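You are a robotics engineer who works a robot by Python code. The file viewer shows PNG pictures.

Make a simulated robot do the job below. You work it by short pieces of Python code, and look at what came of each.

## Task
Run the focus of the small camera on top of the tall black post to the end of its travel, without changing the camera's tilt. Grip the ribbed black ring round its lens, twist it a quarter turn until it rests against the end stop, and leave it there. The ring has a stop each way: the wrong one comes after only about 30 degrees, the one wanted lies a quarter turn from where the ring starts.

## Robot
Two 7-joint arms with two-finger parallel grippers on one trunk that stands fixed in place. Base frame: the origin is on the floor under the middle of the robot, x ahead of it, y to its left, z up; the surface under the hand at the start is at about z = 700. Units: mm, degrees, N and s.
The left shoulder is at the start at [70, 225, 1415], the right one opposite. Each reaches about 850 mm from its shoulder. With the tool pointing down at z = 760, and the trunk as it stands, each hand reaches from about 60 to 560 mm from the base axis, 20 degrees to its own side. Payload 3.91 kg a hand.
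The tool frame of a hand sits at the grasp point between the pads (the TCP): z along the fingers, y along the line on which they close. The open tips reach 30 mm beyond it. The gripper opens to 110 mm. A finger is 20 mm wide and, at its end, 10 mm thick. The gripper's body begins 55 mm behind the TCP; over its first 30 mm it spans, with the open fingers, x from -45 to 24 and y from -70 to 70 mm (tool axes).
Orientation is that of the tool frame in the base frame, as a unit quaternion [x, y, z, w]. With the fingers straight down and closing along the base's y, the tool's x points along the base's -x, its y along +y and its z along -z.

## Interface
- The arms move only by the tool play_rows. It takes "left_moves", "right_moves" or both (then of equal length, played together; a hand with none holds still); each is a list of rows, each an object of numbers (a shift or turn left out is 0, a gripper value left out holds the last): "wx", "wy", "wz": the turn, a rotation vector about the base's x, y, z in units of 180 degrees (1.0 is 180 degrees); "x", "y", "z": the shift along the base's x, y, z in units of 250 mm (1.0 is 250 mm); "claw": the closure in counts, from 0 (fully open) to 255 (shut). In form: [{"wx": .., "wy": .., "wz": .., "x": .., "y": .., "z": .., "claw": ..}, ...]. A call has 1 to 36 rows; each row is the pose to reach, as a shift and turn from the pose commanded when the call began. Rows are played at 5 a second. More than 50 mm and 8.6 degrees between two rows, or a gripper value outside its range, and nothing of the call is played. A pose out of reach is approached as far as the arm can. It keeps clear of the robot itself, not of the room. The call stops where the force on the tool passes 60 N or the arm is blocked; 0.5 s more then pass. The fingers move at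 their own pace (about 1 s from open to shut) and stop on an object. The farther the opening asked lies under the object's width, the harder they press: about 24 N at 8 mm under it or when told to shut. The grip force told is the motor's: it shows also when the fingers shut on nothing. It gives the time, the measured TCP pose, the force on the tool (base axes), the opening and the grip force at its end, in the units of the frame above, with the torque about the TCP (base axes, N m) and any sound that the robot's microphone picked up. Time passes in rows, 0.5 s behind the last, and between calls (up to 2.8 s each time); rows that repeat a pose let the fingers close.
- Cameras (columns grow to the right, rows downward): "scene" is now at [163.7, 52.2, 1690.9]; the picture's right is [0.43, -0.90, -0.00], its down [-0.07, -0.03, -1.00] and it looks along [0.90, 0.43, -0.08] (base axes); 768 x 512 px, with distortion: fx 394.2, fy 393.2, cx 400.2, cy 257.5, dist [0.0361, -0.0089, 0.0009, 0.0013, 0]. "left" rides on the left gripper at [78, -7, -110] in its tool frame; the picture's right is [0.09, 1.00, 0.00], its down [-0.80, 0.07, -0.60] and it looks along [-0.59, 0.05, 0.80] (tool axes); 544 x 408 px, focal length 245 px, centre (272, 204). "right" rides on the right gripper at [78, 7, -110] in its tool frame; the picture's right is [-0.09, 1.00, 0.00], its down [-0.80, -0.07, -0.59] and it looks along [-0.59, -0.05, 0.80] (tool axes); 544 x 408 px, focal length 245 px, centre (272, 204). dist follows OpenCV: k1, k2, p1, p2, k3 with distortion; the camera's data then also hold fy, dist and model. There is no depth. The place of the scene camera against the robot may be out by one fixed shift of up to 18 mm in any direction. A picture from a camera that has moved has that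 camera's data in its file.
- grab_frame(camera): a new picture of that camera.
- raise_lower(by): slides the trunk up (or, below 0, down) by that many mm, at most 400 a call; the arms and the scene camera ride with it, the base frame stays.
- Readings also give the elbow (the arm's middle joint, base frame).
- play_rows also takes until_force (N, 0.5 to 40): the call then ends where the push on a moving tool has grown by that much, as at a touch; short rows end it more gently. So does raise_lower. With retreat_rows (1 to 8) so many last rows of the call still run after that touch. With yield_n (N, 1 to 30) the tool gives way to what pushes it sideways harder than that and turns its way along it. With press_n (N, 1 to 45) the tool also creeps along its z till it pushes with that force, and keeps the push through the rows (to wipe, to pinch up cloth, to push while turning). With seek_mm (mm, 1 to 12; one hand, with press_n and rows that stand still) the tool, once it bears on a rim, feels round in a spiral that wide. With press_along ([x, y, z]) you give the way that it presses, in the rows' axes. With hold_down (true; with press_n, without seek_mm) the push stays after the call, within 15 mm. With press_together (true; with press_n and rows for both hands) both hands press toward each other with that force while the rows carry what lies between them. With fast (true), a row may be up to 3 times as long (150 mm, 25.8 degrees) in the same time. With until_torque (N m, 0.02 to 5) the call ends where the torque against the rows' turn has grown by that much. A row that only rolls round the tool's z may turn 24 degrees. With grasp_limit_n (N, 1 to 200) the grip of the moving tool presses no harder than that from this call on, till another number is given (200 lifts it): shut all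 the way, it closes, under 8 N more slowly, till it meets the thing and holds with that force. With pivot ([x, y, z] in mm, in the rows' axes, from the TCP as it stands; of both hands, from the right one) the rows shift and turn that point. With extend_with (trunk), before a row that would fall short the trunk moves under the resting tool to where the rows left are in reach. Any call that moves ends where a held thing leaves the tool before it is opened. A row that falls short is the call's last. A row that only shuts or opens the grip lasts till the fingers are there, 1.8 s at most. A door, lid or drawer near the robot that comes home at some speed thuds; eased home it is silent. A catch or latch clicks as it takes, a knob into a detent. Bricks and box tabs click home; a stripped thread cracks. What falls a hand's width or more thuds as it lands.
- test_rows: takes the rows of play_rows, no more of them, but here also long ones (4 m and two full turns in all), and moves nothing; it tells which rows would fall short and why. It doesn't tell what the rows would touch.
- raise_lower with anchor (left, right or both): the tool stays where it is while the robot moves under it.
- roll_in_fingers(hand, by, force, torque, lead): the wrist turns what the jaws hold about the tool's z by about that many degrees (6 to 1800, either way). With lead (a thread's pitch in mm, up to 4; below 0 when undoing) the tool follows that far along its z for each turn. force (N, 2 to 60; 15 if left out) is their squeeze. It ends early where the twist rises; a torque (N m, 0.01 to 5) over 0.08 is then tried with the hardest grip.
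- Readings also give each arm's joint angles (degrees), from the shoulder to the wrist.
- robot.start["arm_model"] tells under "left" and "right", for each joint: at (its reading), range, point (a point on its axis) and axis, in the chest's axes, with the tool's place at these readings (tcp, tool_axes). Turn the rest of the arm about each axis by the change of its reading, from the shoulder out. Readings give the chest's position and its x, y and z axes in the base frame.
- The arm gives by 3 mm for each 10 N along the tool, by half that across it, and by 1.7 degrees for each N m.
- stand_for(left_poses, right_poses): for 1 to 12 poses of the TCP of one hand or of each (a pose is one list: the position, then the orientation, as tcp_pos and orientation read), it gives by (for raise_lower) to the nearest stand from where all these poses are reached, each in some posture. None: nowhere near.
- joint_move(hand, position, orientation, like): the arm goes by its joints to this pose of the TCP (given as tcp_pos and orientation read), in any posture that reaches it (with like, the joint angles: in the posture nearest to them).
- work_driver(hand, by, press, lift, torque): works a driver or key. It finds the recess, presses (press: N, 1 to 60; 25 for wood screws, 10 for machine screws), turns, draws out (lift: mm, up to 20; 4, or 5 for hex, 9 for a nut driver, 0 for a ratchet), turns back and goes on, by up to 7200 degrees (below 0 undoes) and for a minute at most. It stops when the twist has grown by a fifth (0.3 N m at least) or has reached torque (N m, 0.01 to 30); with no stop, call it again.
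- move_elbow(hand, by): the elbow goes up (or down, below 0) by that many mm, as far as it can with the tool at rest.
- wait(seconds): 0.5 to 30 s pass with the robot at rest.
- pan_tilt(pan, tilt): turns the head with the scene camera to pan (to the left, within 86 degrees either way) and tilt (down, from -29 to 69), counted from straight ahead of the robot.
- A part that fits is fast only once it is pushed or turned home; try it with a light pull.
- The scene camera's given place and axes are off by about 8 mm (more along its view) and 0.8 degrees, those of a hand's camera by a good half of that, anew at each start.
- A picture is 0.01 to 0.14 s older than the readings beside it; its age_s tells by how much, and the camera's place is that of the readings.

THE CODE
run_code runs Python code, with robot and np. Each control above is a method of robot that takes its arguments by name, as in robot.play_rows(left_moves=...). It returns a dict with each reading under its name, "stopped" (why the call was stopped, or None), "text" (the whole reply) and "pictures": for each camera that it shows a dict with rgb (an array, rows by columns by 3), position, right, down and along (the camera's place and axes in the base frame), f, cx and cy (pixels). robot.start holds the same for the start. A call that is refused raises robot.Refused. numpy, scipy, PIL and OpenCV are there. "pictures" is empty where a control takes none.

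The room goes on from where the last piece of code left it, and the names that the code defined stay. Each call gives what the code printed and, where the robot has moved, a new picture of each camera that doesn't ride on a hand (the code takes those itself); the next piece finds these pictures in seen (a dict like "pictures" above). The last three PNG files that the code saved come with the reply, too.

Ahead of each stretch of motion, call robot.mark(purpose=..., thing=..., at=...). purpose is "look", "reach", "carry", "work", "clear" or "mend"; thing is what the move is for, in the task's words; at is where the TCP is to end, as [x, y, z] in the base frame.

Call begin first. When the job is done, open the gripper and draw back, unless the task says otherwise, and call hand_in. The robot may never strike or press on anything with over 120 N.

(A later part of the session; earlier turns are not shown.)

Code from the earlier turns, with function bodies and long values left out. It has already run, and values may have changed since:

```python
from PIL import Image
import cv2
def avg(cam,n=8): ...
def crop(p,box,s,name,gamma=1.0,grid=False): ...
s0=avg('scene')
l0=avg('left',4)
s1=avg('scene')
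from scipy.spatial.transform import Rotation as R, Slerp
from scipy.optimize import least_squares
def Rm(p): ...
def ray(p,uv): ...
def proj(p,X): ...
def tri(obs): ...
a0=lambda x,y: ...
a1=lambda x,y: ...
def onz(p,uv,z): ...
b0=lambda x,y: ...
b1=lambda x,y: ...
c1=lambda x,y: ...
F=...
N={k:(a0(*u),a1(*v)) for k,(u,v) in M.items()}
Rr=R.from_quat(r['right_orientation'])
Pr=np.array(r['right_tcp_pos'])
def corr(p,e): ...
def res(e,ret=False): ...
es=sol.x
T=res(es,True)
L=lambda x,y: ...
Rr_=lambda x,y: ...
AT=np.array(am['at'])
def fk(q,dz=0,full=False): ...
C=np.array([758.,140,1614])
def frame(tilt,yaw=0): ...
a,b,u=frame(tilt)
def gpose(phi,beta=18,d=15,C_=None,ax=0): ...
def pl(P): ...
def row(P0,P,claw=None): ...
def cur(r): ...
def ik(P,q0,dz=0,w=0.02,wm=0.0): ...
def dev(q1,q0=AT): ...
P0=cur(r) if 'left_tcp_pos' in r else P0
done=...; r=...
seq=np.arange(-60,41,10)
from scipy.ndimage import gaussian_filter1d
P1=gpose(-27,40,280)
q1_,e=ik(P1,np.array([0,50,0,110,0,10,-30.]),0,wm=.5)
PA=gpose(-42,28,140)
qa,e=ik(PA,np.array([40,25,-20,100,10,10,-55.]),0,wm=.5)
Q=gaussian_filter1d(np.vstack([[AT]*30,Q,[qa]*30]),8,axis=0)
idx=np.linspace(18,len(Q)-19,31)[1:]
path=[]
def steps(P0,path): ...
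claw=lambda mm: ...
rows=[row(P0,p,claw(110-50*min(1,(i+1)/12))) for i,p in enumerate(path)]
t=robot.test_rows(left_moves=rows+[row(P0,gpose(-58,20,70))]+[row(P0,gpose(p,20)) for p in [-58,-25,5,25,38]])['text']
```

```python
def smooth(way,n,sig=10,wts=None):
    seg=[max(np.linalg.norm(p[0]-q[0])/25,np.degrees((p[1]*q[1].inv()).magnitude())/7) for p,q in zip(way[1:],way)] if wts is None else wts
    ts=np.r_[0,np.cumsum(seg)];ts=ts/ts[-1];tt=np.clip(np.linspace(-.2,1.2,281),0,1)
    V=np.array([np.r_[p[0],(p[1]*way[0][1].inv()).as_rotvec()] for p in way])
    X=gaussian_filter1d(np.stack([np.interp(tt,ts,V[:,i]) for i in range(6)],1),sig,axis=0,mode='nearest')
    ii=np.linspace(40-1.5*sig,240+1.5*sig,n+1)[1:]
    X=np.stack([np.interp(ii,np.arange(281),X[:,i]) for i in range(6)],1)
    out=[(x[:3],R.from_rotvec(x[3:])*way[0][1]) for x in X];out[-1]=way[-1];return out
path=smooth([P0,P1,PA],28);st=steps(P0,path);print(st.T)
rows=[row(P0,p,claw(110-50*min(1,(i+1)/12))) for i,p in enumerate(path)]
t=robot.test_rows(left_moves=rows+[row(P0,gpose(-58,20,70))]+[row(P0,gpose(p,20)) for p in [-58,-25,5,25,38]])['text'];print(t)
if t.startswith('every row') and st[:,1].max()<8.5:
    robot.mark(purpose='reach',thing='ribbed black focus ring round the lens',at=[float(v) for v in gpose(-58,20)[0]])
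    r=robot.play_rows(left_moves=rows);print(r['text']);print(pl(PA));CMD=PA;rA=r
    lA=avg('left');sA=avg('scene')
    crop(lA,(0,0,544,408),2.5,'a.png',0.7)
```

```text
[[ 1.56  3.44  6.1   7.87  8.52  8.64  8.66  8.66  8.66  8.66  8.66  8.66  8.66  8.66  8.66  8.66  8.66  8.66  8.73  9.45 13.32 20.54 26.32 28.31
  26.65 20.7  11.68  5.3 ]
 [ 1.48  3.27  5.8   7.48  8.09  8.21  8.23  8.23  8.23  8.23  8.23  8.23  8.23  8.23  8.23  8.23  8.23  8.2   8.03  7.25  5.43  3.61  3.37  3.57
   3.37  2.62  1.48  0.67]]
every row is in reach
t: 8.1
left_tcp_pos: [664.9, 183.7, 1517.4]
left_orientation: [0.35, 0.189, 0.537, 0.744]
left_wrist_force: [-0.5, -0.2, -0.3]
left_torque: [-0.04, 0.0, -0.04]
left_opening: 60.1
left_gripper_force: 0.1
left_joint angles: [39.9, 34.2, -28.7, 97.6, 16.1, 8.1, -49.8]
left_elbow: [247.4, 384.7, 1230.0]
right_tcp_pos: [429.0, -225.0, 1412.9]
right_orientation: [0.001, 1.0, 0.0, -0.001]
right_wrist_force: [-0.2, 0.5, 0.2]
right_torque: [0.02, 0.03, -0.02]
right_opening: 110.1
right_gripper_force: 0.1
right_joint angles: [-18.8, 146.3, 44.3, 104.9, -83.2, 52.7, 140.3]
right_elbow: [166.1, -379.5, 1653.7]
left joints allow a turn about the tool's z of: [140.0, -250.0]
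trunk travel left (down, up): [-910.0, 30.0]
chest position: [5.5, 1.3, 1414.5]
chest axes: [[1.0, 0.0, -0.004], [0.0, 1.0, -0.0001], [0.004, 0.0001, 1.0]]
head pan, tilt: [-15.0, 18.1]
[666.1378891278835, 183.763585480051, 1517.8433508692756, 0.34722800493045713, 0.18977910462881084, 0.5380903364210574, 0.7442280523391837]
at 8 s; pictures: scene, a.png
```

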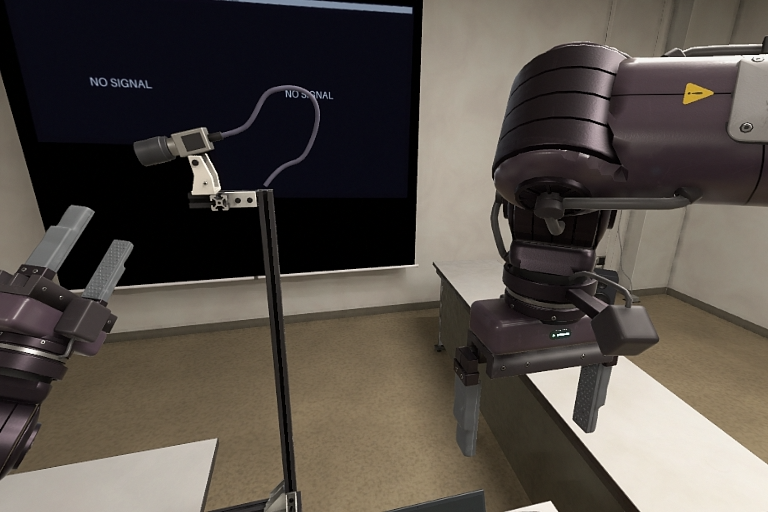

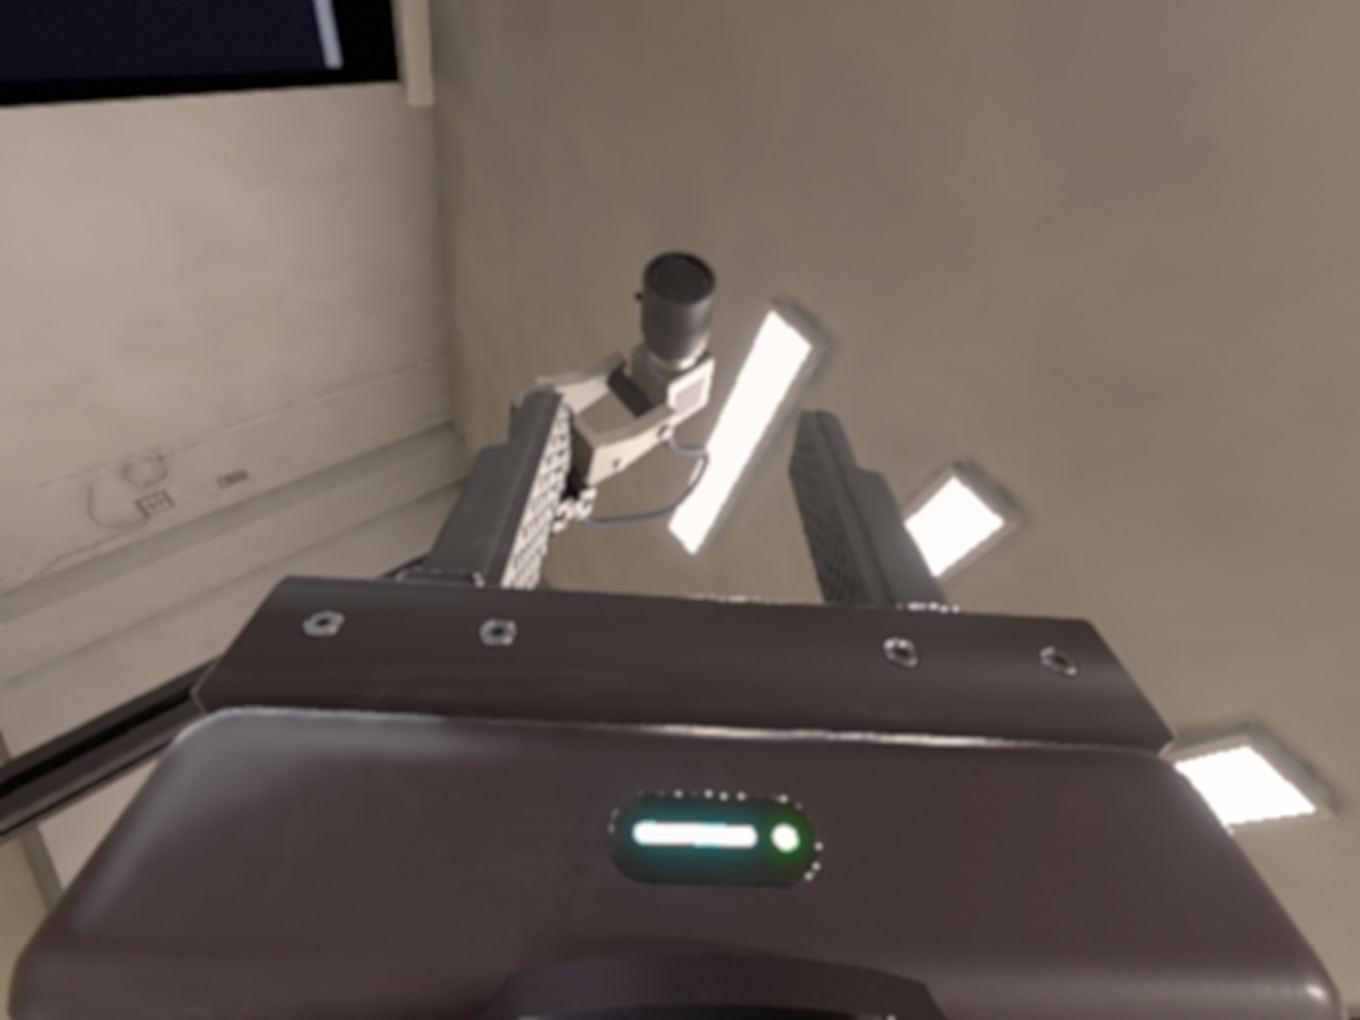

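```python
crop(lA,(195,90,345,225),9,'a.png',0.6)
crop(sA,(0,110,280,370),5,'b.png',0.7)
crop(sA,(130,115,280,225),10,'c.png',0.6)
for p in (lA,sA):print({a_:b_ for a_,b_ in p.items() if a_ not in('rgb','f32')})
```

```text
{'position': array([ 623.7,  290.1, 1444.9]), 'right': array([-0.63,  0.26,  0.73]), 'down': array([-0.72, -0.55, -0.43]), 'along': array([ 0.29, -0.8 ,  0.53]), 'f': 245.2, 'cx': 272.0, 'cy': 204.0, 'age_s': 0.033}
{'position': array([ 172.9,  -31. , 1660.5]), 'right': array([-0.26, -0.97,  0.  ]), 'down': array([-0.3 ,  0.08, -0.95]), 'along': array([ 0.92, -0.25, -0.31]), 'f': 394.2, 'cx': 400.2, 'cy': 257.5, 'fy': 393.2, 'dist': array([ 0.04, -0.01,  0.  ,  0.  ,  0.  ]), 'model': 'radial', 'age_s': 0.019}
at 8 s; pictures: a.png, b.png, c.png
```

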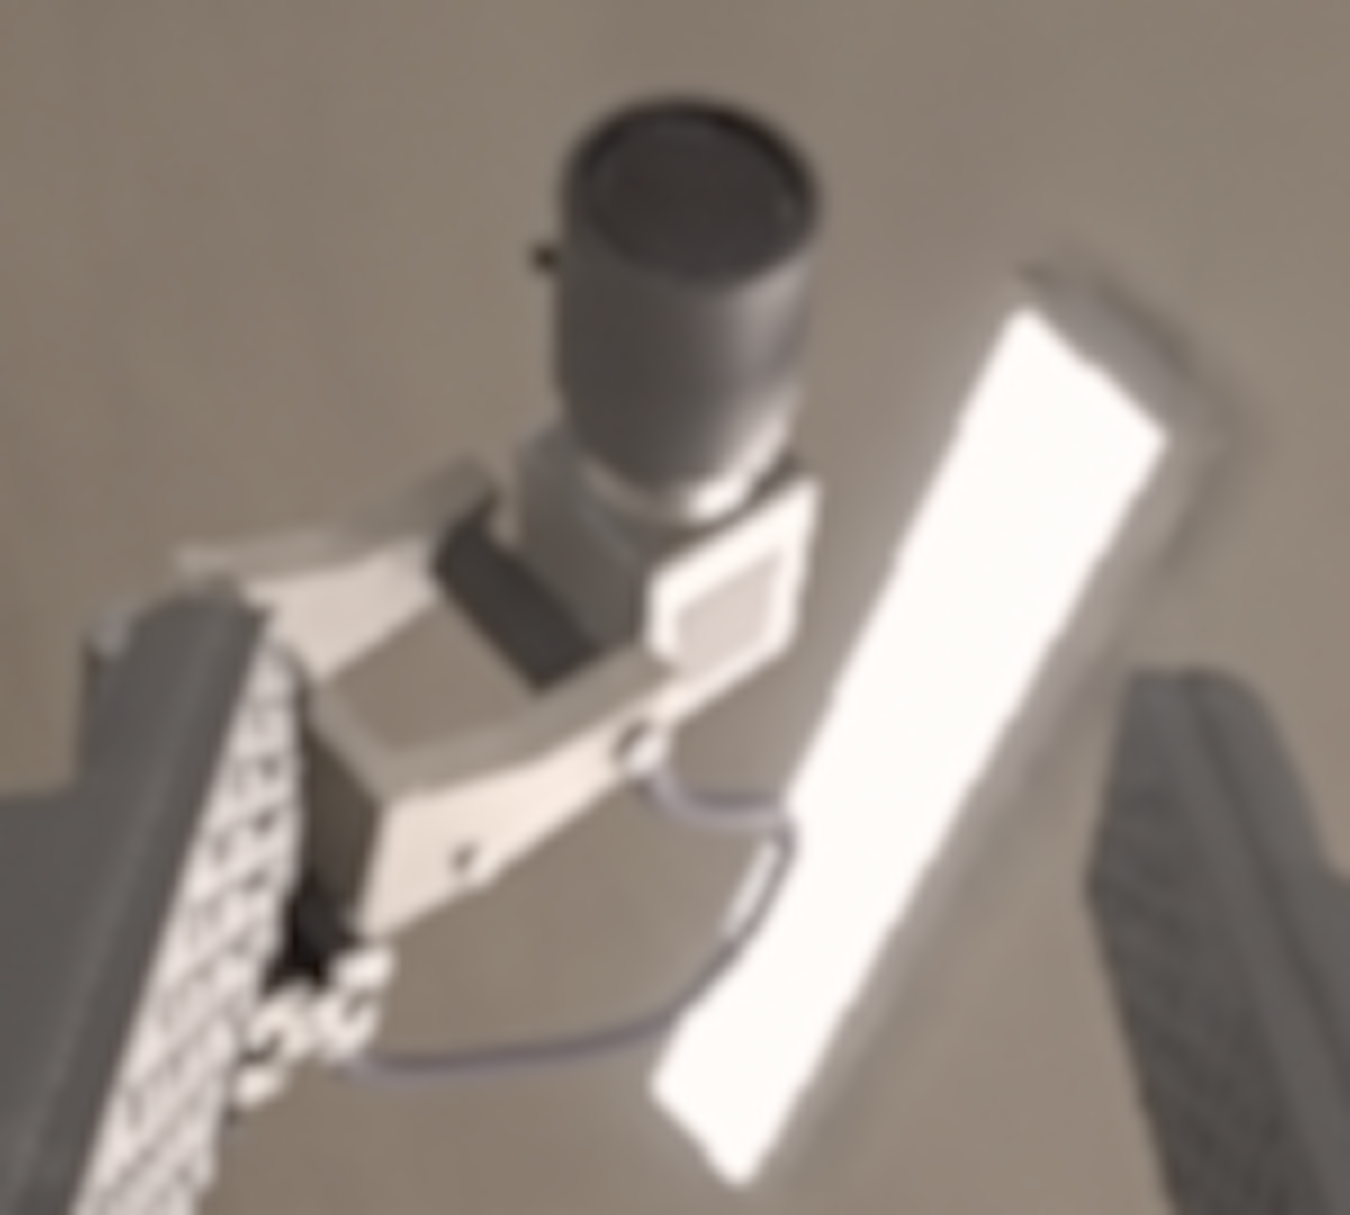

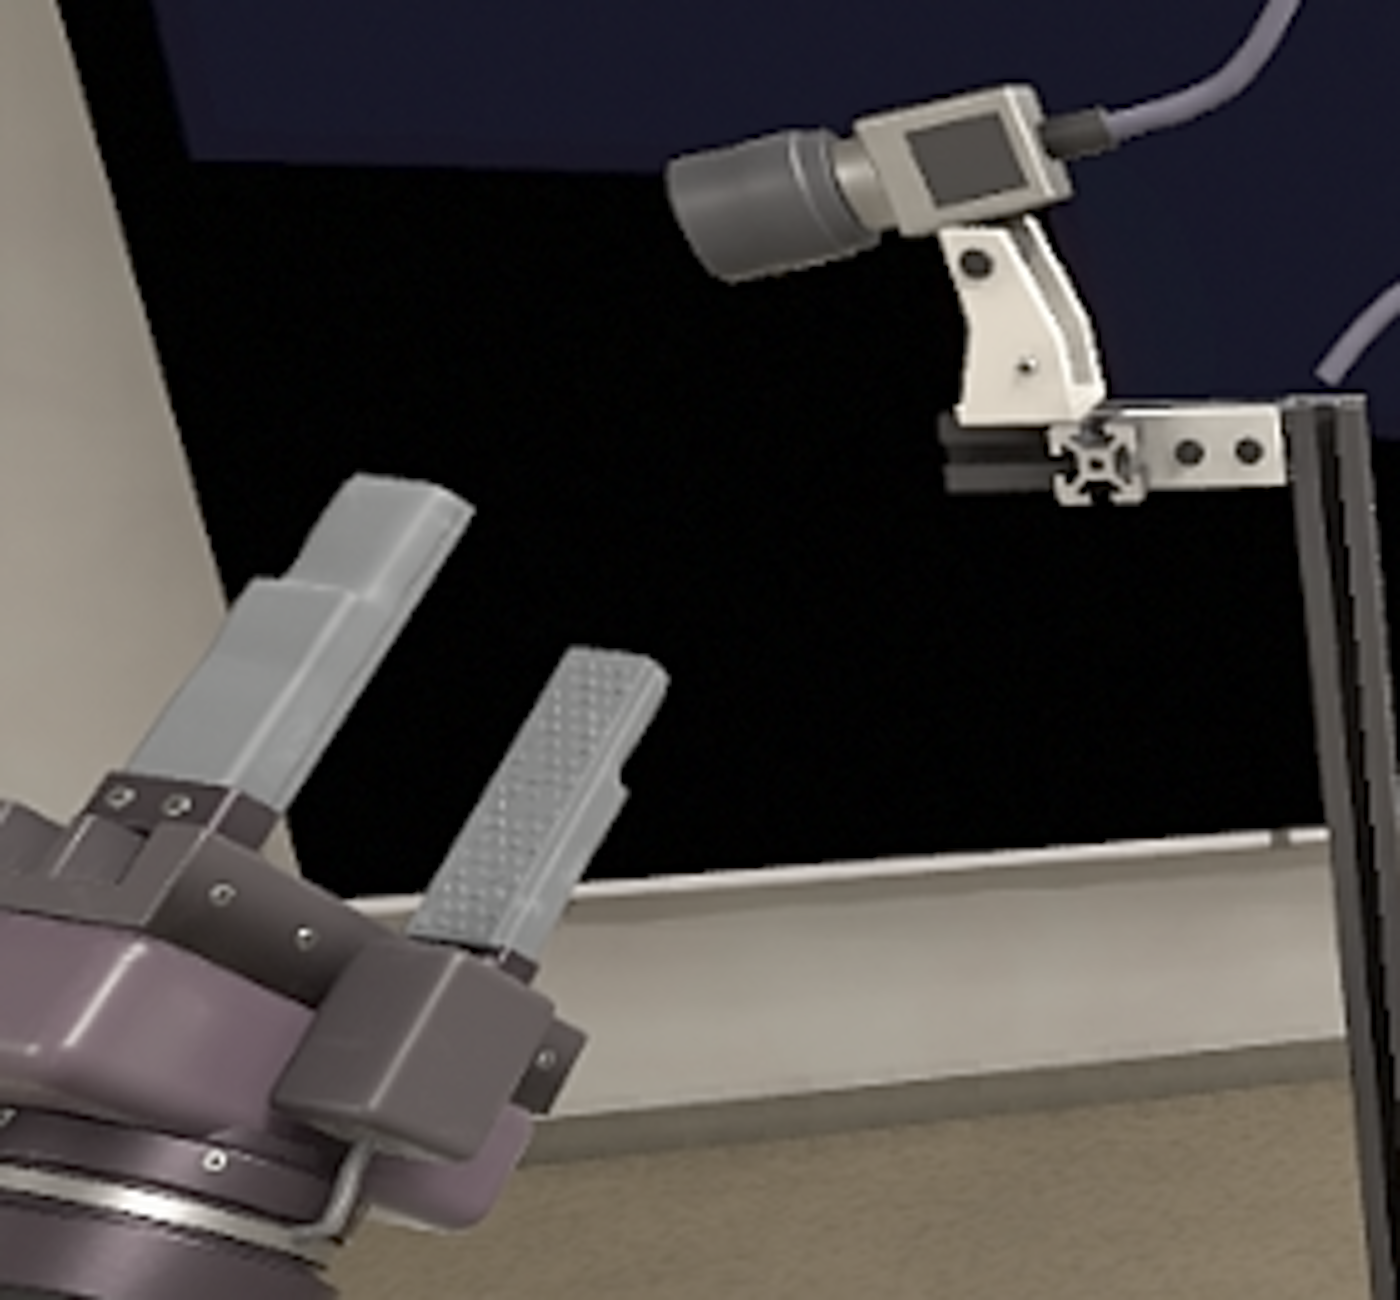

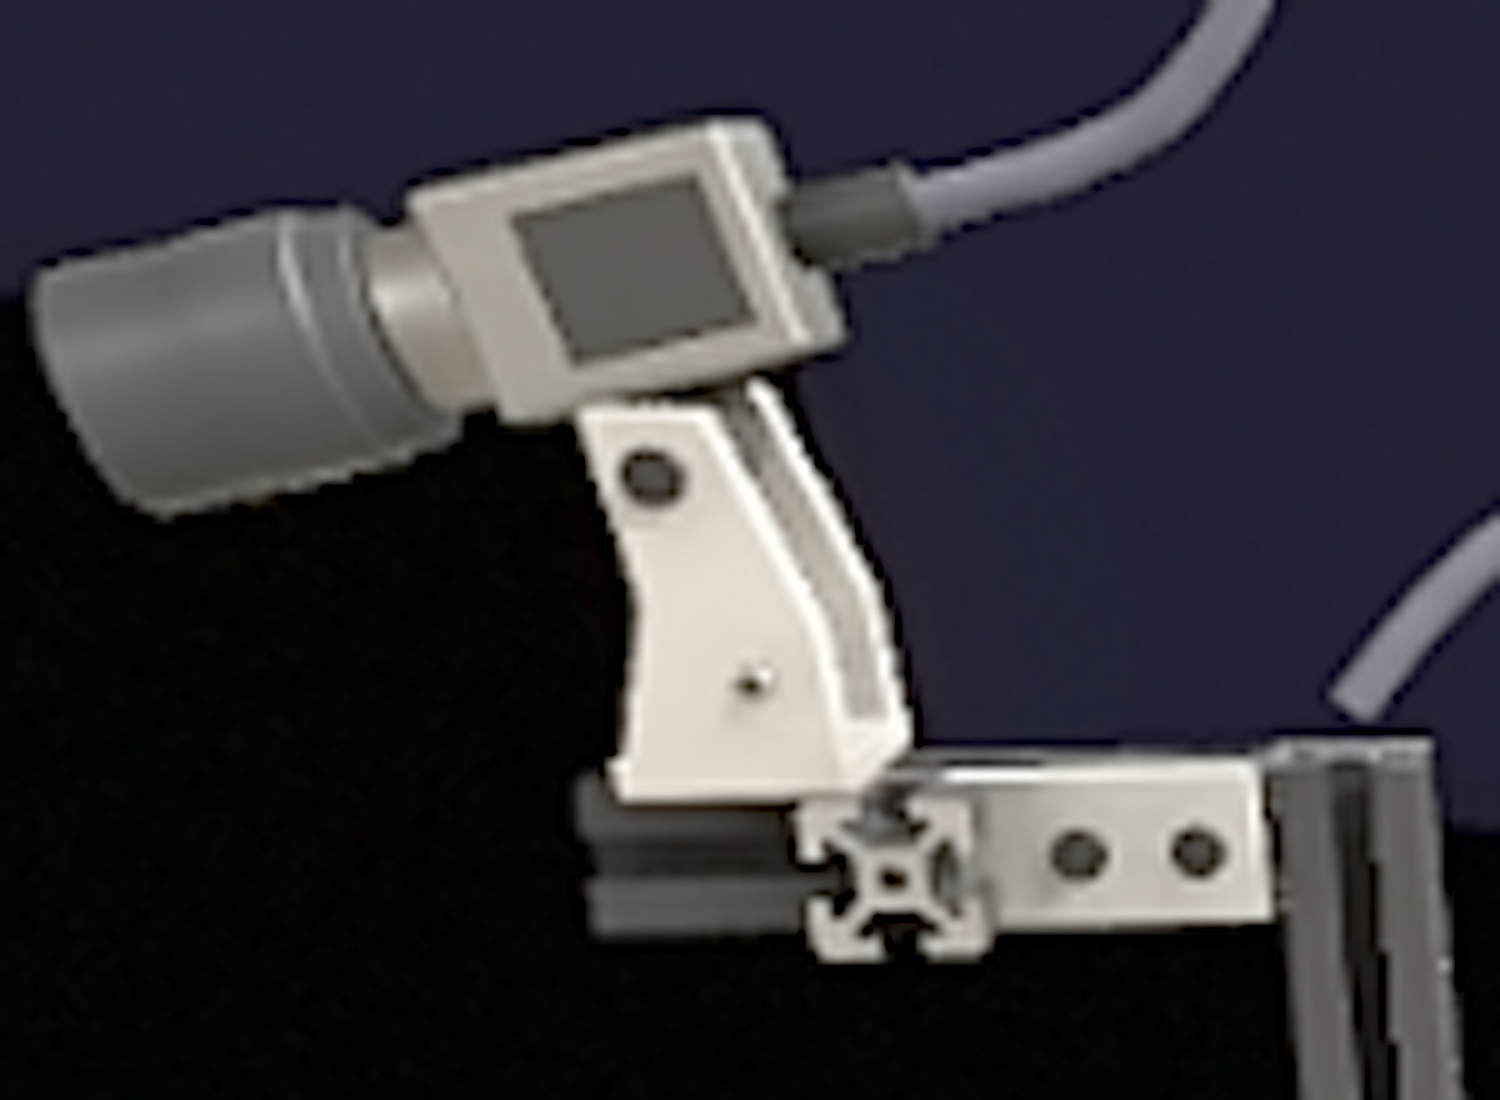

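```python
from scipy.ndimage import map_coordinates
hA=lambda x,y:np.array([195+x/9,90+y/9]);gA=lambda x,y:np.array([x/5,110+y/5])
V={'s0':s0,'s1':s1,'sA':sA,'lA':lA};POSE={'sA':cur(rA),'lA':cur(rA),'s1':(Pr,Rr)}
OBS={k:{'s0':u_,'s1':v_} for k,(u_,v_) in {**F,**N}.items() if k not in('frontT','frontB')}
for k,uv in dict(pivot=(652,477),hole=(751,684),ext=(893,878),b1=(1078,855),b2=(1197,853),lTL=(511,218),lTR=(698,172),lBR=(757,320),lBL=(577,367),brBL=(617,800)).items():OBS[k]['sA']=a1(*uv)
for k,uv in dict(pivot=(645,750),hole=(463,859),ext=(312,1028),lTL=(782,545),lBL=(676,606),brBL=(385,800)).items():OBS[k]['lA']=hA(*uv)
FING=[('s1',[10,-55,30],c1(937,921)),('s1',[-10,-55,30],c1(854,838)),('s1',[10,55,30],c1(270,1057)),
('lA',[10,30,30],hA(1133,672)),('lA',[-10,30,30],hA(1085,885)),('lA',[10,-30,30],hA(274,606)),('lA',[-10,-30,30],hA(303,830)),
('sA',[-10,30,30],gA(475,511)),('sA',[10,-30,30],gA(570,647)),('sA',[-10,-30,30],gA(648,654))]
SCR=np.array([(323,624),(498,632),(900,652),(1058,661)])/2.5
# silhouettes: front rim points, side points, rear rim points
RIM={'lA':[hA(*p) for p in [(567,175),(600,122),(680,95),(760,115),(810,165),(819,205),(790,258),(700,287),(620,262)]],
 'sA':[a1(*p) for p in [(33,285),(40,335),(68,410),(110,475),(150,514)]],'s0':[a0(*p) for p in [(90,280),(91,330),(107,395),(133,458)]]}
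SIDE={'lA':[hA(*p) for p in [(560,220),(556,320),(556,370),(812,280),(803,370)]],
 'sA':[a1(*p) for p in [(70,264),(170,240),(260,215),(200,513),(290,491),(380,466)]],'s0':[a0(*p) for p in [(120,259),(200,242),(280,226),(170,470),(250,461),(320,449)]]}
REAR={'sA':[a1(*p) for p in [(284,250),(298,310),(335,385)]],'s0':[a0(*p) for p in [(298,260),(308,315),(325,370)]]}
def cams(x):
    out={}
    for i,(k,p) in enumerate(V.items()):
        e=(x[:9] if k[0]=='s' else x[9:15]).copy();e[:3]+=x[26+3*i:29+3*i];out[k]=corr(p,e)
    return out
def circ_res(q,uv,c,ax,rad):
    e1=np.cross(ax,[1,0,0]);e1/=np.linalg.norm(e1);e2=np.cross(ax,e1);t=np.linspace(0,2*np.pi,121)
    P=proj(q,c+rad*(np.outer(np.cos(t),e1)+np.outer(np.sin(t),e2)));mid=(P[1:]+P[:-1])/2;o=[]
    for w in uv:
        i=np.argmin(((mid-w)**2).sum(1));d=P[i+1]-P[i];o.append((d[0]*(w-P[i])[1]-d[1]*(w-P[i])[0])/np.linalg.norm(d))
    return np.array(o)
def side_res(q,uv,c,ax,rad):
    o=[]
    for w in uv:
        v=ray(q,w);n=np.cross(v,ax);n/=np.linalg.norm(n);o.append((abs((c-q['position'])@n)-rad)/np.linalg.norm(c-q['position'])*q['f'])
    return np.array(o)
def res2(x,ret=False):
    Q=cams(x);out={};P={}
    for k,o in OBS.items():
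        X,_=tri([(Q[v],w) for v,w in o.items()]);P[k]=X
        out[k]=np.concatenate([(proj(Q[v],X)[0]-w)/(.3 if v[0]=='s' else .7) for v,w in o.items()])
    out['fing']=np.concatenate([(proj(Q[v],POSE[v][0]+POSE[v][1].apply(t))[0]-w)/(1.5 if v=='s1' else .5 if v[0]=='s' else .8) for v,t,w in FING])
    sx,sz,y1,y2=x[22:26]
    out['scr']=(proj(Q['lA'],POSE['lA'][0]+POSE['lA'][1].apply([[sx,-y2,sz],[sx,-y1,sz],[sx,y1,sz],[sx,y2,sz]]))-SCR).ravel()/.6
    c=x[15:18];ax=frame(x[18],x[19])[0];rad=x[20]
    for v,w in RIM.items():out['rim'+v]=circ_res(Q[v],w,c,ax,rad)/.5
    for v,w in SIDE.items():out['side'+v]=side_res(Q[v],w,c,ax,rad)/.4
    for v,w in REAR.items():out['rear'+v]=circ_res(Q[v],w,c-ax*x[21],ax,rad)/.5
    d=P['lTL']+P['lBL']-P['lTR']-P['lBR'];out['lab']=np.cross(d/np.linalg.norm(d),ax)[:1]/.015
    out['plug']=np.array([(P['plug']-c)@frame(x[18],x[19])[2]])/3
    out['prior']=np.r_[x[:3]/.6,x[3:6]/[5,5,8],x[6:9]/8,x[9:12]/.4,x[12:15]/3,x[19]/1.5,(sx-22)/5,(sz+63)/6,x[26:]/.04]
    return (P,out,Q) if ret else np.concatenate(list(out.values()))
x=np.r_[es,np.zeros(6),C+a*12,14,0,15,25,22,-63,25,45,np.zeros(12)]
sol=least_squares(res2,x,loss='soft_l1',x_scale='jac',max_nfev=40);x=sol.x
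def report():
    global T,Q
    T,o,Q=res2(x,True);print('scene',x[:9],'left',x[9:15]);print('front',x[15:18],'tilt,yaw,r,len',x[18:22],x[22:26])
    sd=np.sqrt(np.diag(np.linalg.pinv(sol.jac.T@sol.jac)));print('sd',sd[15:22])
    for k,v in o.items():print(k,T.get(k,''),v)
report()
```

```text
scene [ 0.17  0.16 -0.84  3.12  3.79 -1.13  4.4   0.19 -7.01] left [ 0.12 -0.06  0.53 -1.62  0.42 -5.73]
front [ 760.96  149.16 1612.17] tilt,yaw,r,len [14.28 -2.37 15.22 23.37] [ 20.61 -61.7   26.02  47.55]
sd [0.86 0.59 0.56 0.8  1.33 0.2  0.79]
O1 [3175.51 1024.28 1874.95] [-0.08  0.03 -0.01 -0.08]
L1 [3091.37  746.57 1842.73] [ 0.1  -0.43 -0.14  0.51]
O2 [3152.77  -86.22 1855.64] [-0.37  0.64  0.15 -0.72]
L2 [3129.48 -340.4  1828.83] [ 0.2  -0.6  -0.18  0.51]
c [3220.66 1448.82 1521.51] [-0.04 -0.05 -0.04  0.08]
h [3131.43  284.05  566.33] [-0.14  0.17  0.01 -0.1 ]
pivot [ 735.35   83.68 1604.24] [ 0.16  0.17 -0.38 -0.25 -0.29 -0.45 -0.24  0.16]
hole [ 737.28   76.05 1577.68] [-0.05 -0.38  0.6   0.53  0.16  0.61  0.32 -0.28]
ext [ 733.12   61.72 1553.06] [ 0.36  0.15 -0.15  0.05 -0.08  0.02  0.03 -0.08]
b1 [ 748.83   40.99 1552.88] [-0.18  0.23  0.11 -0.15  0.03 -0.12]
b2 [ 748.53   25.82 1552.84] [-0.12  0.07  0.03  0.09  0.07 -0.19]
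lTL [ 746.43   97.52 1634.49] [ 0.22  0.39  0.15 -0.75 -0.28  0.42  0.05 -0.09]
lTR [ 746.32   75.61 1640.57] [ 0.24 -0.74  0.22  0.81 -0.34 -0.03]
lBR [ 746.94   71.17 1622.51] [ 0.14 -0.5  -0.29  0.07  0.23  0.43]
lBL [ 747.37   92.83 1616.91] [-0.32 -0.09 -0.51 -0.33 -0.17 -0.62 -0.45  0.38]
cable [ 772.11    5.4  1568.86] [-0.18  0.21  0.04 -0.2 ]
plug [ 762.79   52.39 1636.79] [0.01]
plateTR [ 753.95   17.24 1564.68] [-0.14  0.13  0.01 -0.11]
plateBR [ 754.12   17.43 1542.06] [-0.07 -0.04 -0.03  0.07]
brBL [ 739.12   94.14 1562.95] [ 0.08 -0.82 -0.08  0.09 -0.3   0.28 -0.24  0.23]
fing  [-0.03  0.73 -0.41 -0.    0.85 -0.11 -1.03 -1.78 -1.31  0.7   3.17 -0.81  0.07  1.29  0.88  0.39 -1.39 -0.94 -0.22  0.73]
scr  [ 0.24 -0.49 -0.17  0.12 -0.19  0.49  0.25 -0.1 ]
rimlA  [-2.86 -1.34 -0.23 -0.84 -1.58 -1.18 -0.46 -0.65 -2.47]
rimsA  [-0.75  0.41  0.43  0.39 -0.57]
rims0  [-1.03 -0.72  0.05  0.2 ]
sidelA  [-1.75 -0.18  0.1  -0.93 -0.48]
sidesA  [0.59 0.8  1.59 1.45 1.35 0.7 ]
sides0  [1.05 1.46 1.64 0.87 1.81 1.67]
rearsA  [0.22 5.08 4.67]
rears0  [-2.34 -0.82 -2.01]
lab  [0.83]
prior  [ 0.28  0.27 -1.4   0.62  0.76 -0.14  0.55  0.02 -0.88  0.29 -0.14  1.32 -0.54  0.14 -1.91 -1.58 -0.28  0.22  0.26  0.12 -0.02 -0.14 -0.1  -0.11
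 -0.09 -0.01  0.07  0.03 -0.01  0.08]
at 8 s; pictures: none, as the robot has not moved
```

```python
a,b,u=frame(x[18],x[19]);Fc=x[15:18].copy()
def cyl(X):
    d=X-Fc;return np.array([-d@a,np.hypot(d@b,d@u),np.degrees(np.arctan2(d@u,d@b))])
q=Q['lA'];print('cam',cyl(q['position']),cyl(Q['sA']['position']))
v=ray(q,hA(543,258))
for t in range(250,290,4):print(t,cyl(q['position']+v*t))
lA2=avg('left',24)
im=lA2['f32'][92:152,243:298];im=cv2.resize(im,None,fx=18,fy=18,interpolation=cv2.INTER_CUBIC)
im=im+1.5*(im-cv2.GaussianBlur(im,(0,0),20))
Image.fromarray((np.clip(im/130,0,1)**.8*255).astype(np.uint8)).save('a.png')
```

```text
cam [-177.08  195.43  -42.52] [209.51 578.78  -1.39]
250 [ -3.91  21.91 -86.52]
254 [ -1.14  20.13 -92.71]
258 [   1.63   18.63 -100.01]
262 [   4.4    17.47 -108.42]
266 [   7.17   16.74 -117.78]
270 [   9.95   16.5  -127.7 ]
274 [  12.72   16.75 -137.62]
278 [  15.49   17.48 -146.98]
282 [  18.26   18.63 -155.38]
286 [  21.03   20.13 -162.67]
at 8 s; pictures: a.png
```

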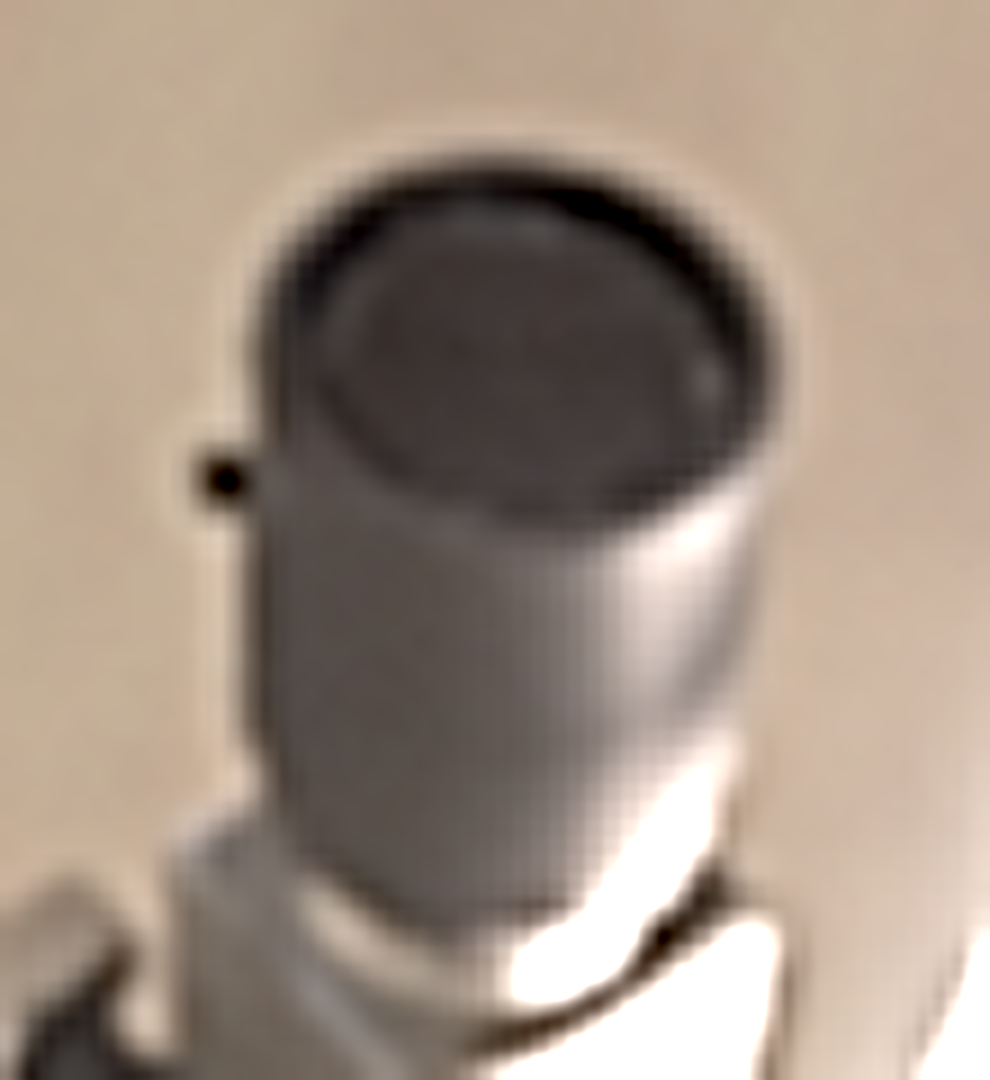

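```python
a,b,u=frame(14.3,-1);C=Fc-a*8.5
def box(lo,hi,s=4):
    g=np.meshgrid(*[np.linspace(l,h,max(2,int((h-l)/s)+1)) for l,h in zip(lo,hi)]);return np.stack([v.ravel() for v in g],1)
def handpts(op):
    h=op/2
    return {'fing':np.vstack([box([-10,h,-55],[10,h+15,30]),box([-10,-h-15,-55],[10,-h,30])]),'body':box([-25,-70,-110],[25,70,-55]),'box':box([-45,-25,-100],[-20,25,-55])}
OB={'bar':([750,-10,1541],[774,104,1565]),'brk':([736,64,1563],[788,96,1614]),'cross':([732,50,1541],[790,74,1565]),'post':([750,-8,1000],[774,18,1565])}
def clear(P,op):
    o={}
    for k,pts in handpts(op).items():
        W=P[0]+P[1].apply(pts);o[k]=round(float(min(np.linalg.norm(np.maximum(np.maximum(np.array(lo)-W,W-np.array(hi)),0),axis=1).min() for lo,hi in OB.values())),1)
    return o
for ph in [-80,-70,-60,-50,-30,0]:print(ph,clear(gpose(ph,20,19),50),clear(gpose(ph,25,19),50))
for be in (20,25):
    seq=[-58,-30,0,20,30,35,40,45,50,20,-20,-50,-60,-70,-75,-80]
    print(seq,robot.test_rows(left_moves=[row(CMD,gpose(p,be,19)) for p in seq])['text'])
```

```text
-80 {'fing': 30.3, 'body': 19.3, 'box': 4.3} {'fing': 31.6, 'body': 26.1, 'box': 9.9}
-70 {'fing': 28.7, 'body': 19.6, 'box': 6.3} {'fing': 30.0, 'body': 26.4, 'box': 11.1}
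-60 {'fing': 26.5, 'body': 20.0, 'box': 12.0} {'fing': 28.5, 'body': 26.7, 'box': 15.6}
-50 {'fing': 24.9, 'body': 22.2, 'box': 24.8} {'fing': 26.7, 'body': 28.2, 'box': 27.4}
-30 {'fing': 23.5, 'body': 35.3, 'box': 39.8} {'fing': 23.4, 'body': 39.1, 'box': 44.0}
0 {'fing': 19.8, 'body': 63.4, 'box': 65.0} {'fing': 19.5, 'body': 66.8, 'box': 68.9}
[-58, -30, 0, 20, 30, 35, 40, 45, 50, 20, -20, -50, -60, -70, -75, -80] every row is in reach
[-58, -30, 0, 20, 30, 35, 40, 45, 50, 20, -20, -50, -60, -70, -75, -80] every row is in reach
at 8 s; pictures: scene
```

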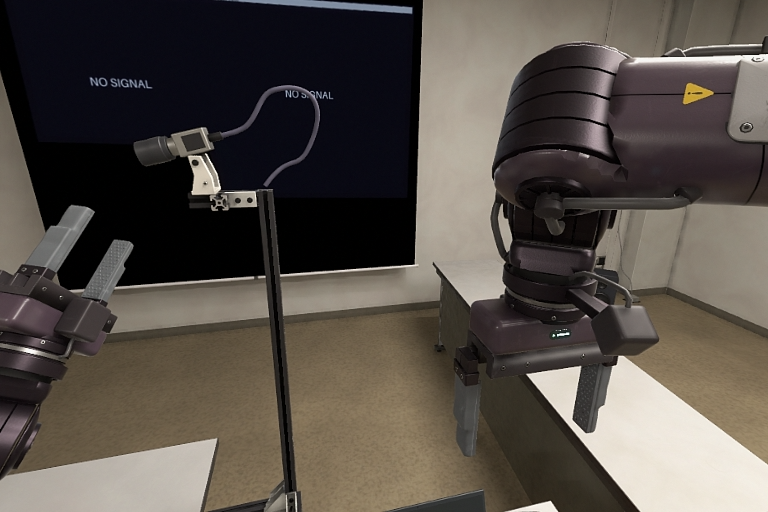

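```python
BE=24;PH0=-56
PB=gpose(PH0,BE,50)
path=smooth([CMD,gpose(PH0+2,BE,80),PB],8,sig=18);print(steps(CMD,path).T)
robot.mark(purpose='reach',thing='ribbed black focus ring round the lens',at=[float(v) for v in gpose(PH0,BE,19)[0]])
r=robot.play_rows(left_moves=[row(CMD,p,claw(60-14*(i+1)/8)) for i,p in enumerate(path)]);print(r['text']);print(pl(PB));CMD=PB;rB=r
lB=avg('left',12);sB=avg('scene')
print(lB['position'],cur(r)[1].inv().apply(lB['position']-cur(r)[0]),cur(rA)[1].inv().apply(lA['position']-cur(rA)[0]))
crop(lB,(170,80,370,260),7,'a.png',0.6)
crop(sB,(70,110,280,300),7,'b.png',0.7)
```

```text
[[ 4.69 12.84 15.12 15.19 15.03 14.85 12.82  4.69]
 [ 0.88  2.41  2.84  2.84  2.57  1.55  0.89  0.31]]
t: 10.4
left_tcp_pos: [732.5, 149.9, 1571.3]
left_orientation: [0.256, 0.138, 0.6, 0.746]
left_wrist_force: [-0.3, 0.0, 0.7]
left_torque: [-0.01, 0.0, 0.0]
left_opening: 44.9
left_gripper_force: 0.0
left_joint angles: [57.0, 16.0, -32.4, 69.9, 22.8, 23.6, -58.1]
left_elbow: [324.2, 297.4, 1271.7]
right_tcp_pos: [428.9, -225.6, 1412.9]
right_orientation: [0.001, 1.0, 0.0, -0.001]
right_wrist_force: [0.1, -0.5, 0.1]
right_torque: [-0.01, -0.01, 0.0]
right_opening: 110.1
right_gripper_force: 0.0
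right_joint angles: [-18.6, 146.2, 44.3, 105.0, -83.2, 52.7, 140.4]
right_elbow: [166.1, -379.5, 1653.7]
left joints allow a turn about the tool's z of: [180.0, -240.0]
trunk travel left (down, up): [-910.0, 30.0]
chest position: [5.8, -0.3, 1412.5]
chest axes: [[1.0, 0.0, -0.0044], [0.0, 1.0, 0.0004], [0.0044, -0.0004, 1.0]]
head pan, tilt: [-15.0, 18.1]
[735.4537287461642, 151.72059197262445, 1572.553108653949, 0.25366527379248666, 0.1359175378984908, 0.5994748111289571, 0.746866991227552]
[ 700.9  249.2 1485.1] [  79.41   -6.24 -109.29] [  77.72   -6.02 -110.44]
at 10 s; pictures: scene, a.png, b.png
```

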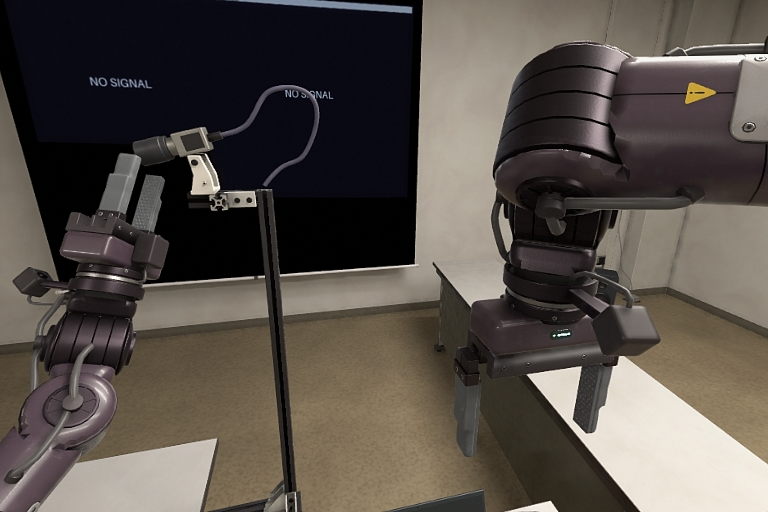

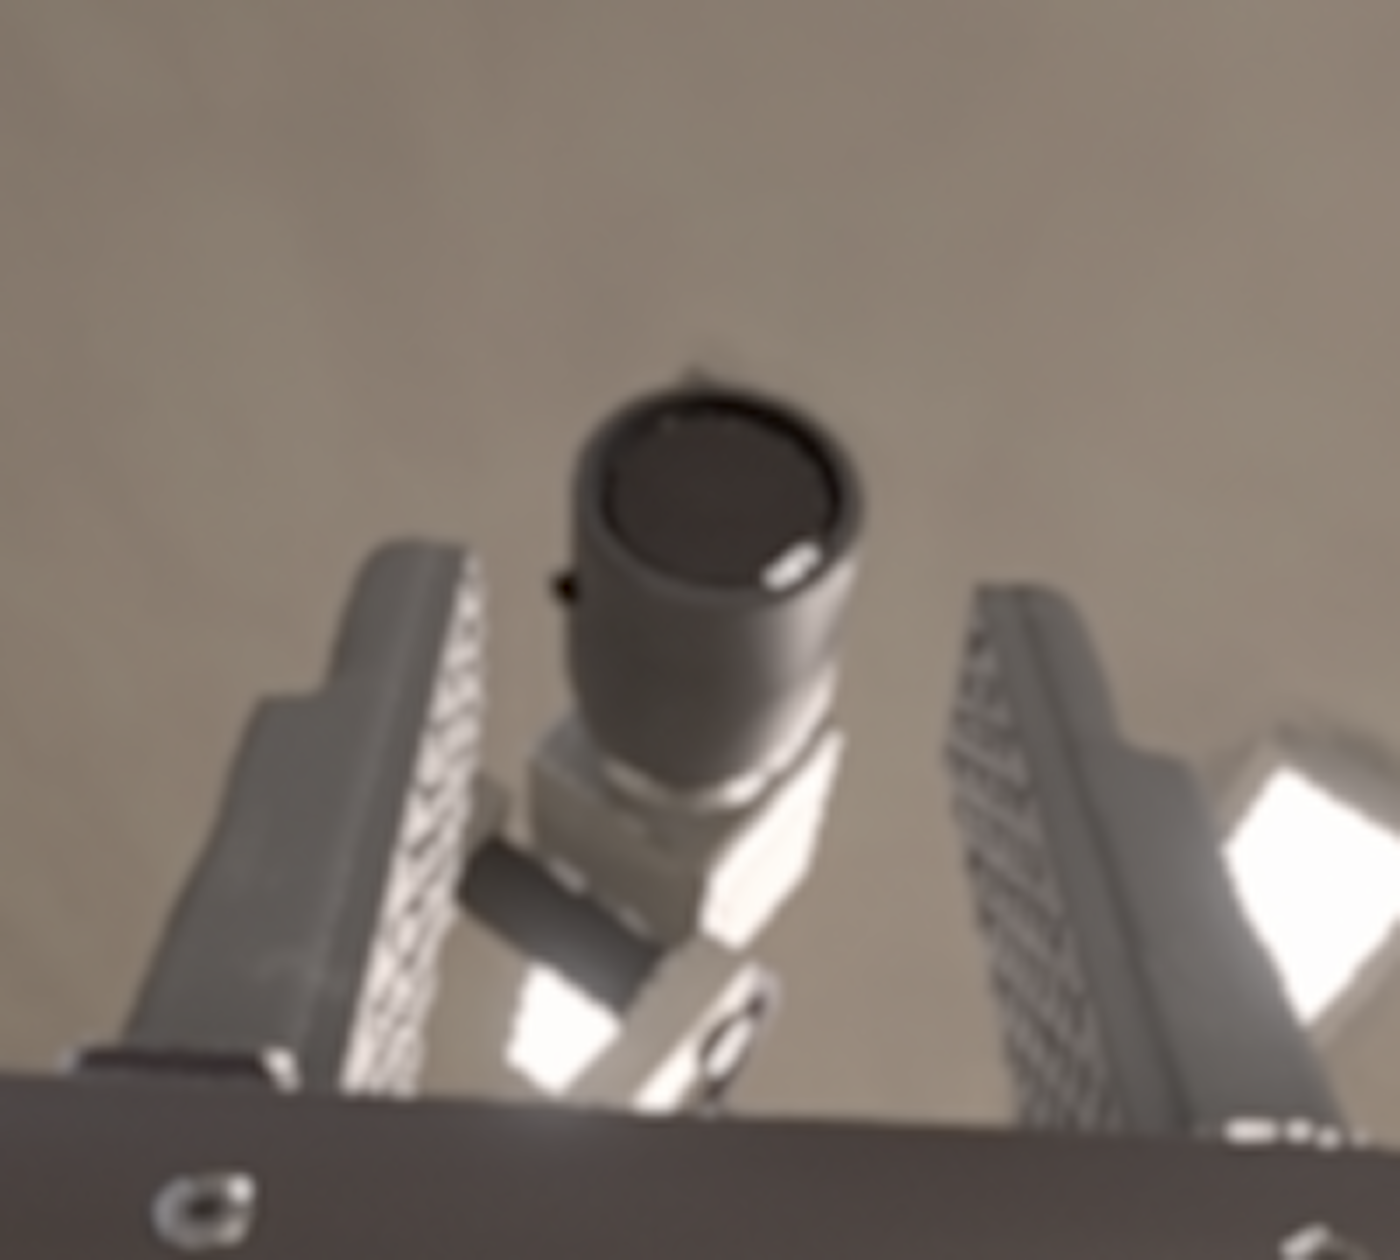

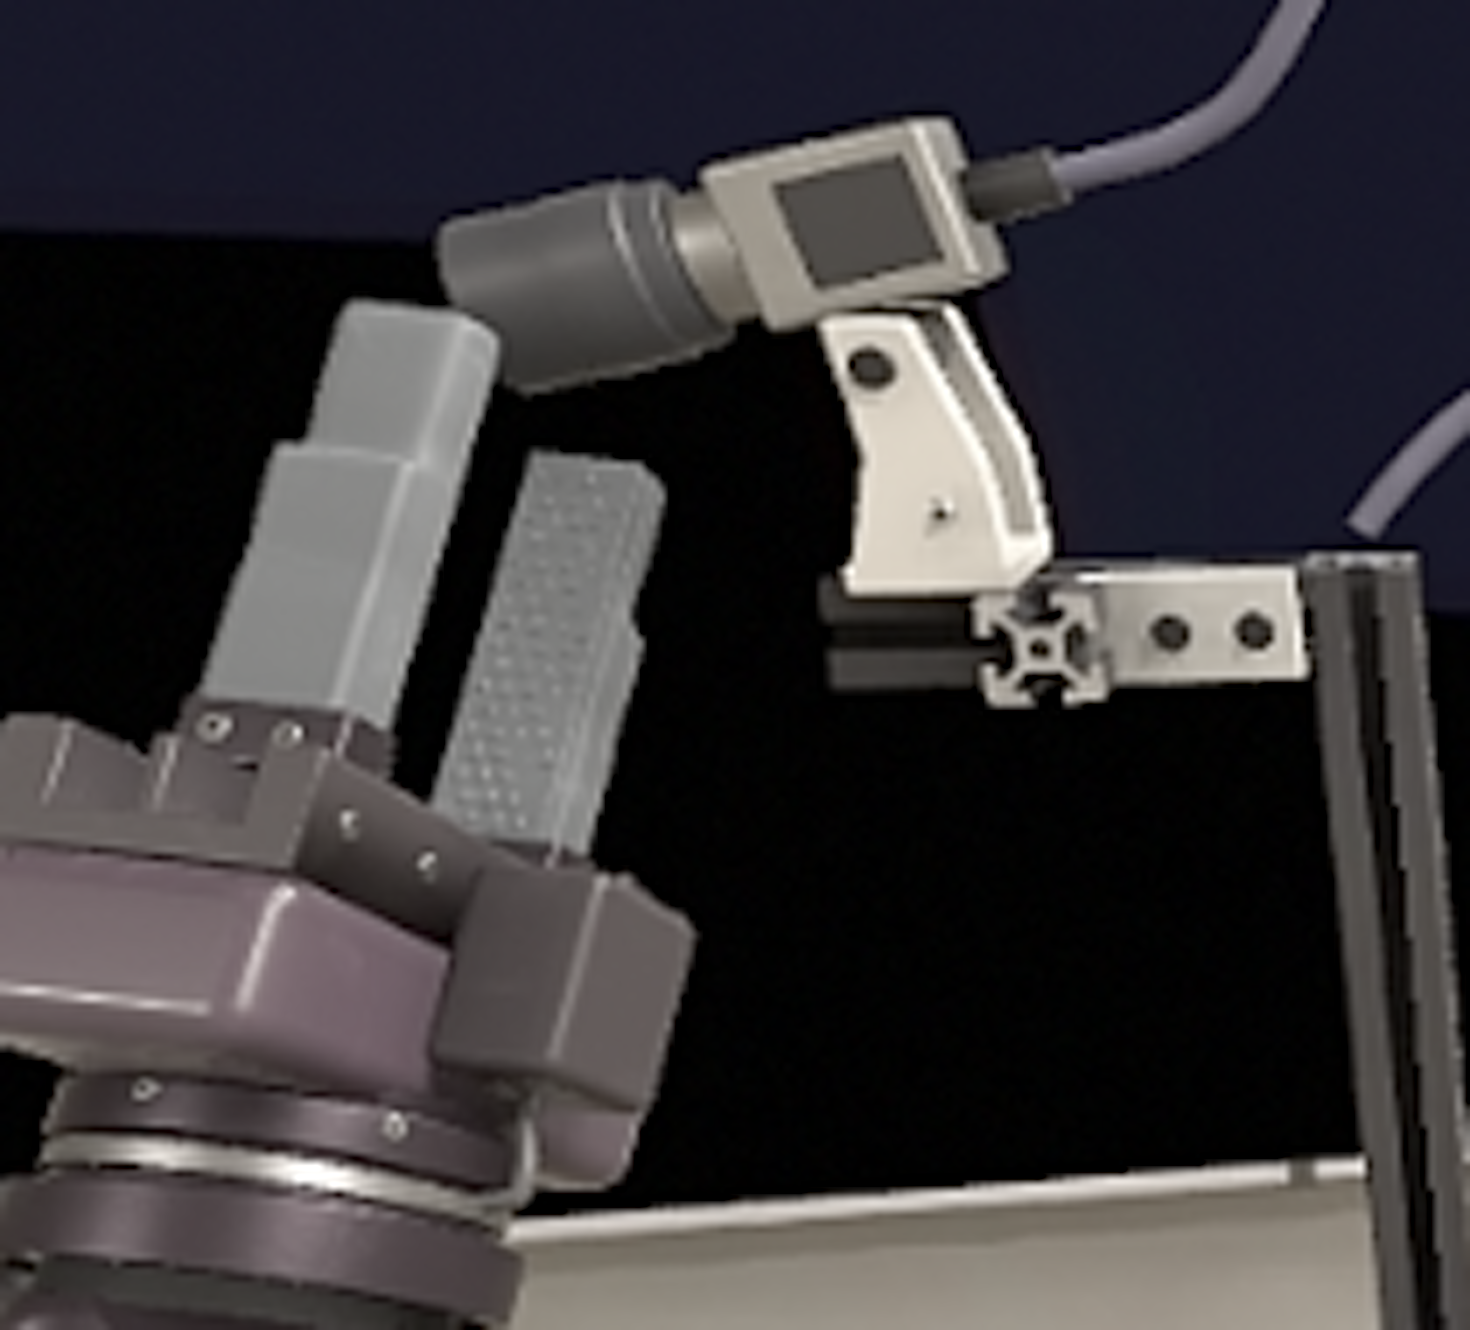

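```python
r=robot.wait(seconds=0.5);print(r['text'][:330]);rB=r
lB=avg('left',12);sB=avg('scene')
print(lB['position'],sB['position'])
cs=[(cur(rB),lB),(cur(robot.start),l0)]
for P,p in cs:print(P[1].inv().apply(p['position']-P[0]),np.degrees((P[1].inv()*R.from_matrix(Rm(p))).as_rotvec()))
tc=np.mean([P[1].inv().apply(p['position']-P[0]) for P,p in cs],0);Rc=R.concatenate([P[1].inv()*R.from_matrix(Rm(p)) for P,p in cs]).mean()
def tcp_of(p):
    Rt=R.from_matrix(Rm(p))*Rc.inv();return p['position']-Rt.apply(tc),Rt
def err(P,Pc):return P[0]-Pc[0],np.degrees((P[1]*Pc[1].inv()).as_rotvec())
print(err(tcp_of(lA),PA),err(tcp_of(lB),PB))
crop(lB,(215,125,335,235),12,'a.png',0.6)
crop(sB,(105,120,235,220),12,'b.png',0.7)
```

```text
t: 10.9
left_tcp_pos: [732.5, 150.0, 1571.2]
left_orientation: [0.256, 0.138, 0.6, 0.746]
left_wrist_force: [-0.2, 0.1, 0.5]
left_mean force: [0.06, -0.17, -0.05]
left_torque: [0.02, -0.03, 0.0]
left_opening: 44.9
left_gripper_force: 0.1
left_joint angles: [57.0, 16.0, -32.4, 69.9, 22.8, 23.6, -58.1]
left_elbow: [324.2, 297.4, 1
[ 700.9  249.3 1485. ] [ 173.6  -31.6 1660.4]
[  79.41   -6.24 -109.29] [-29.43 -26.93  81.85]
[  79.02   -6.38 -108.96] [-29.41 -27.12  81.88]
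(array([-2.66, -0.77, -1.05]), array([ 0.14,  0.17, -0.09])) (array([-3.12, -1.37, -1.27]), array([0.01, 0.3 , 0.12]))
at 11 s; pictures: scene, a.png, b.png
```

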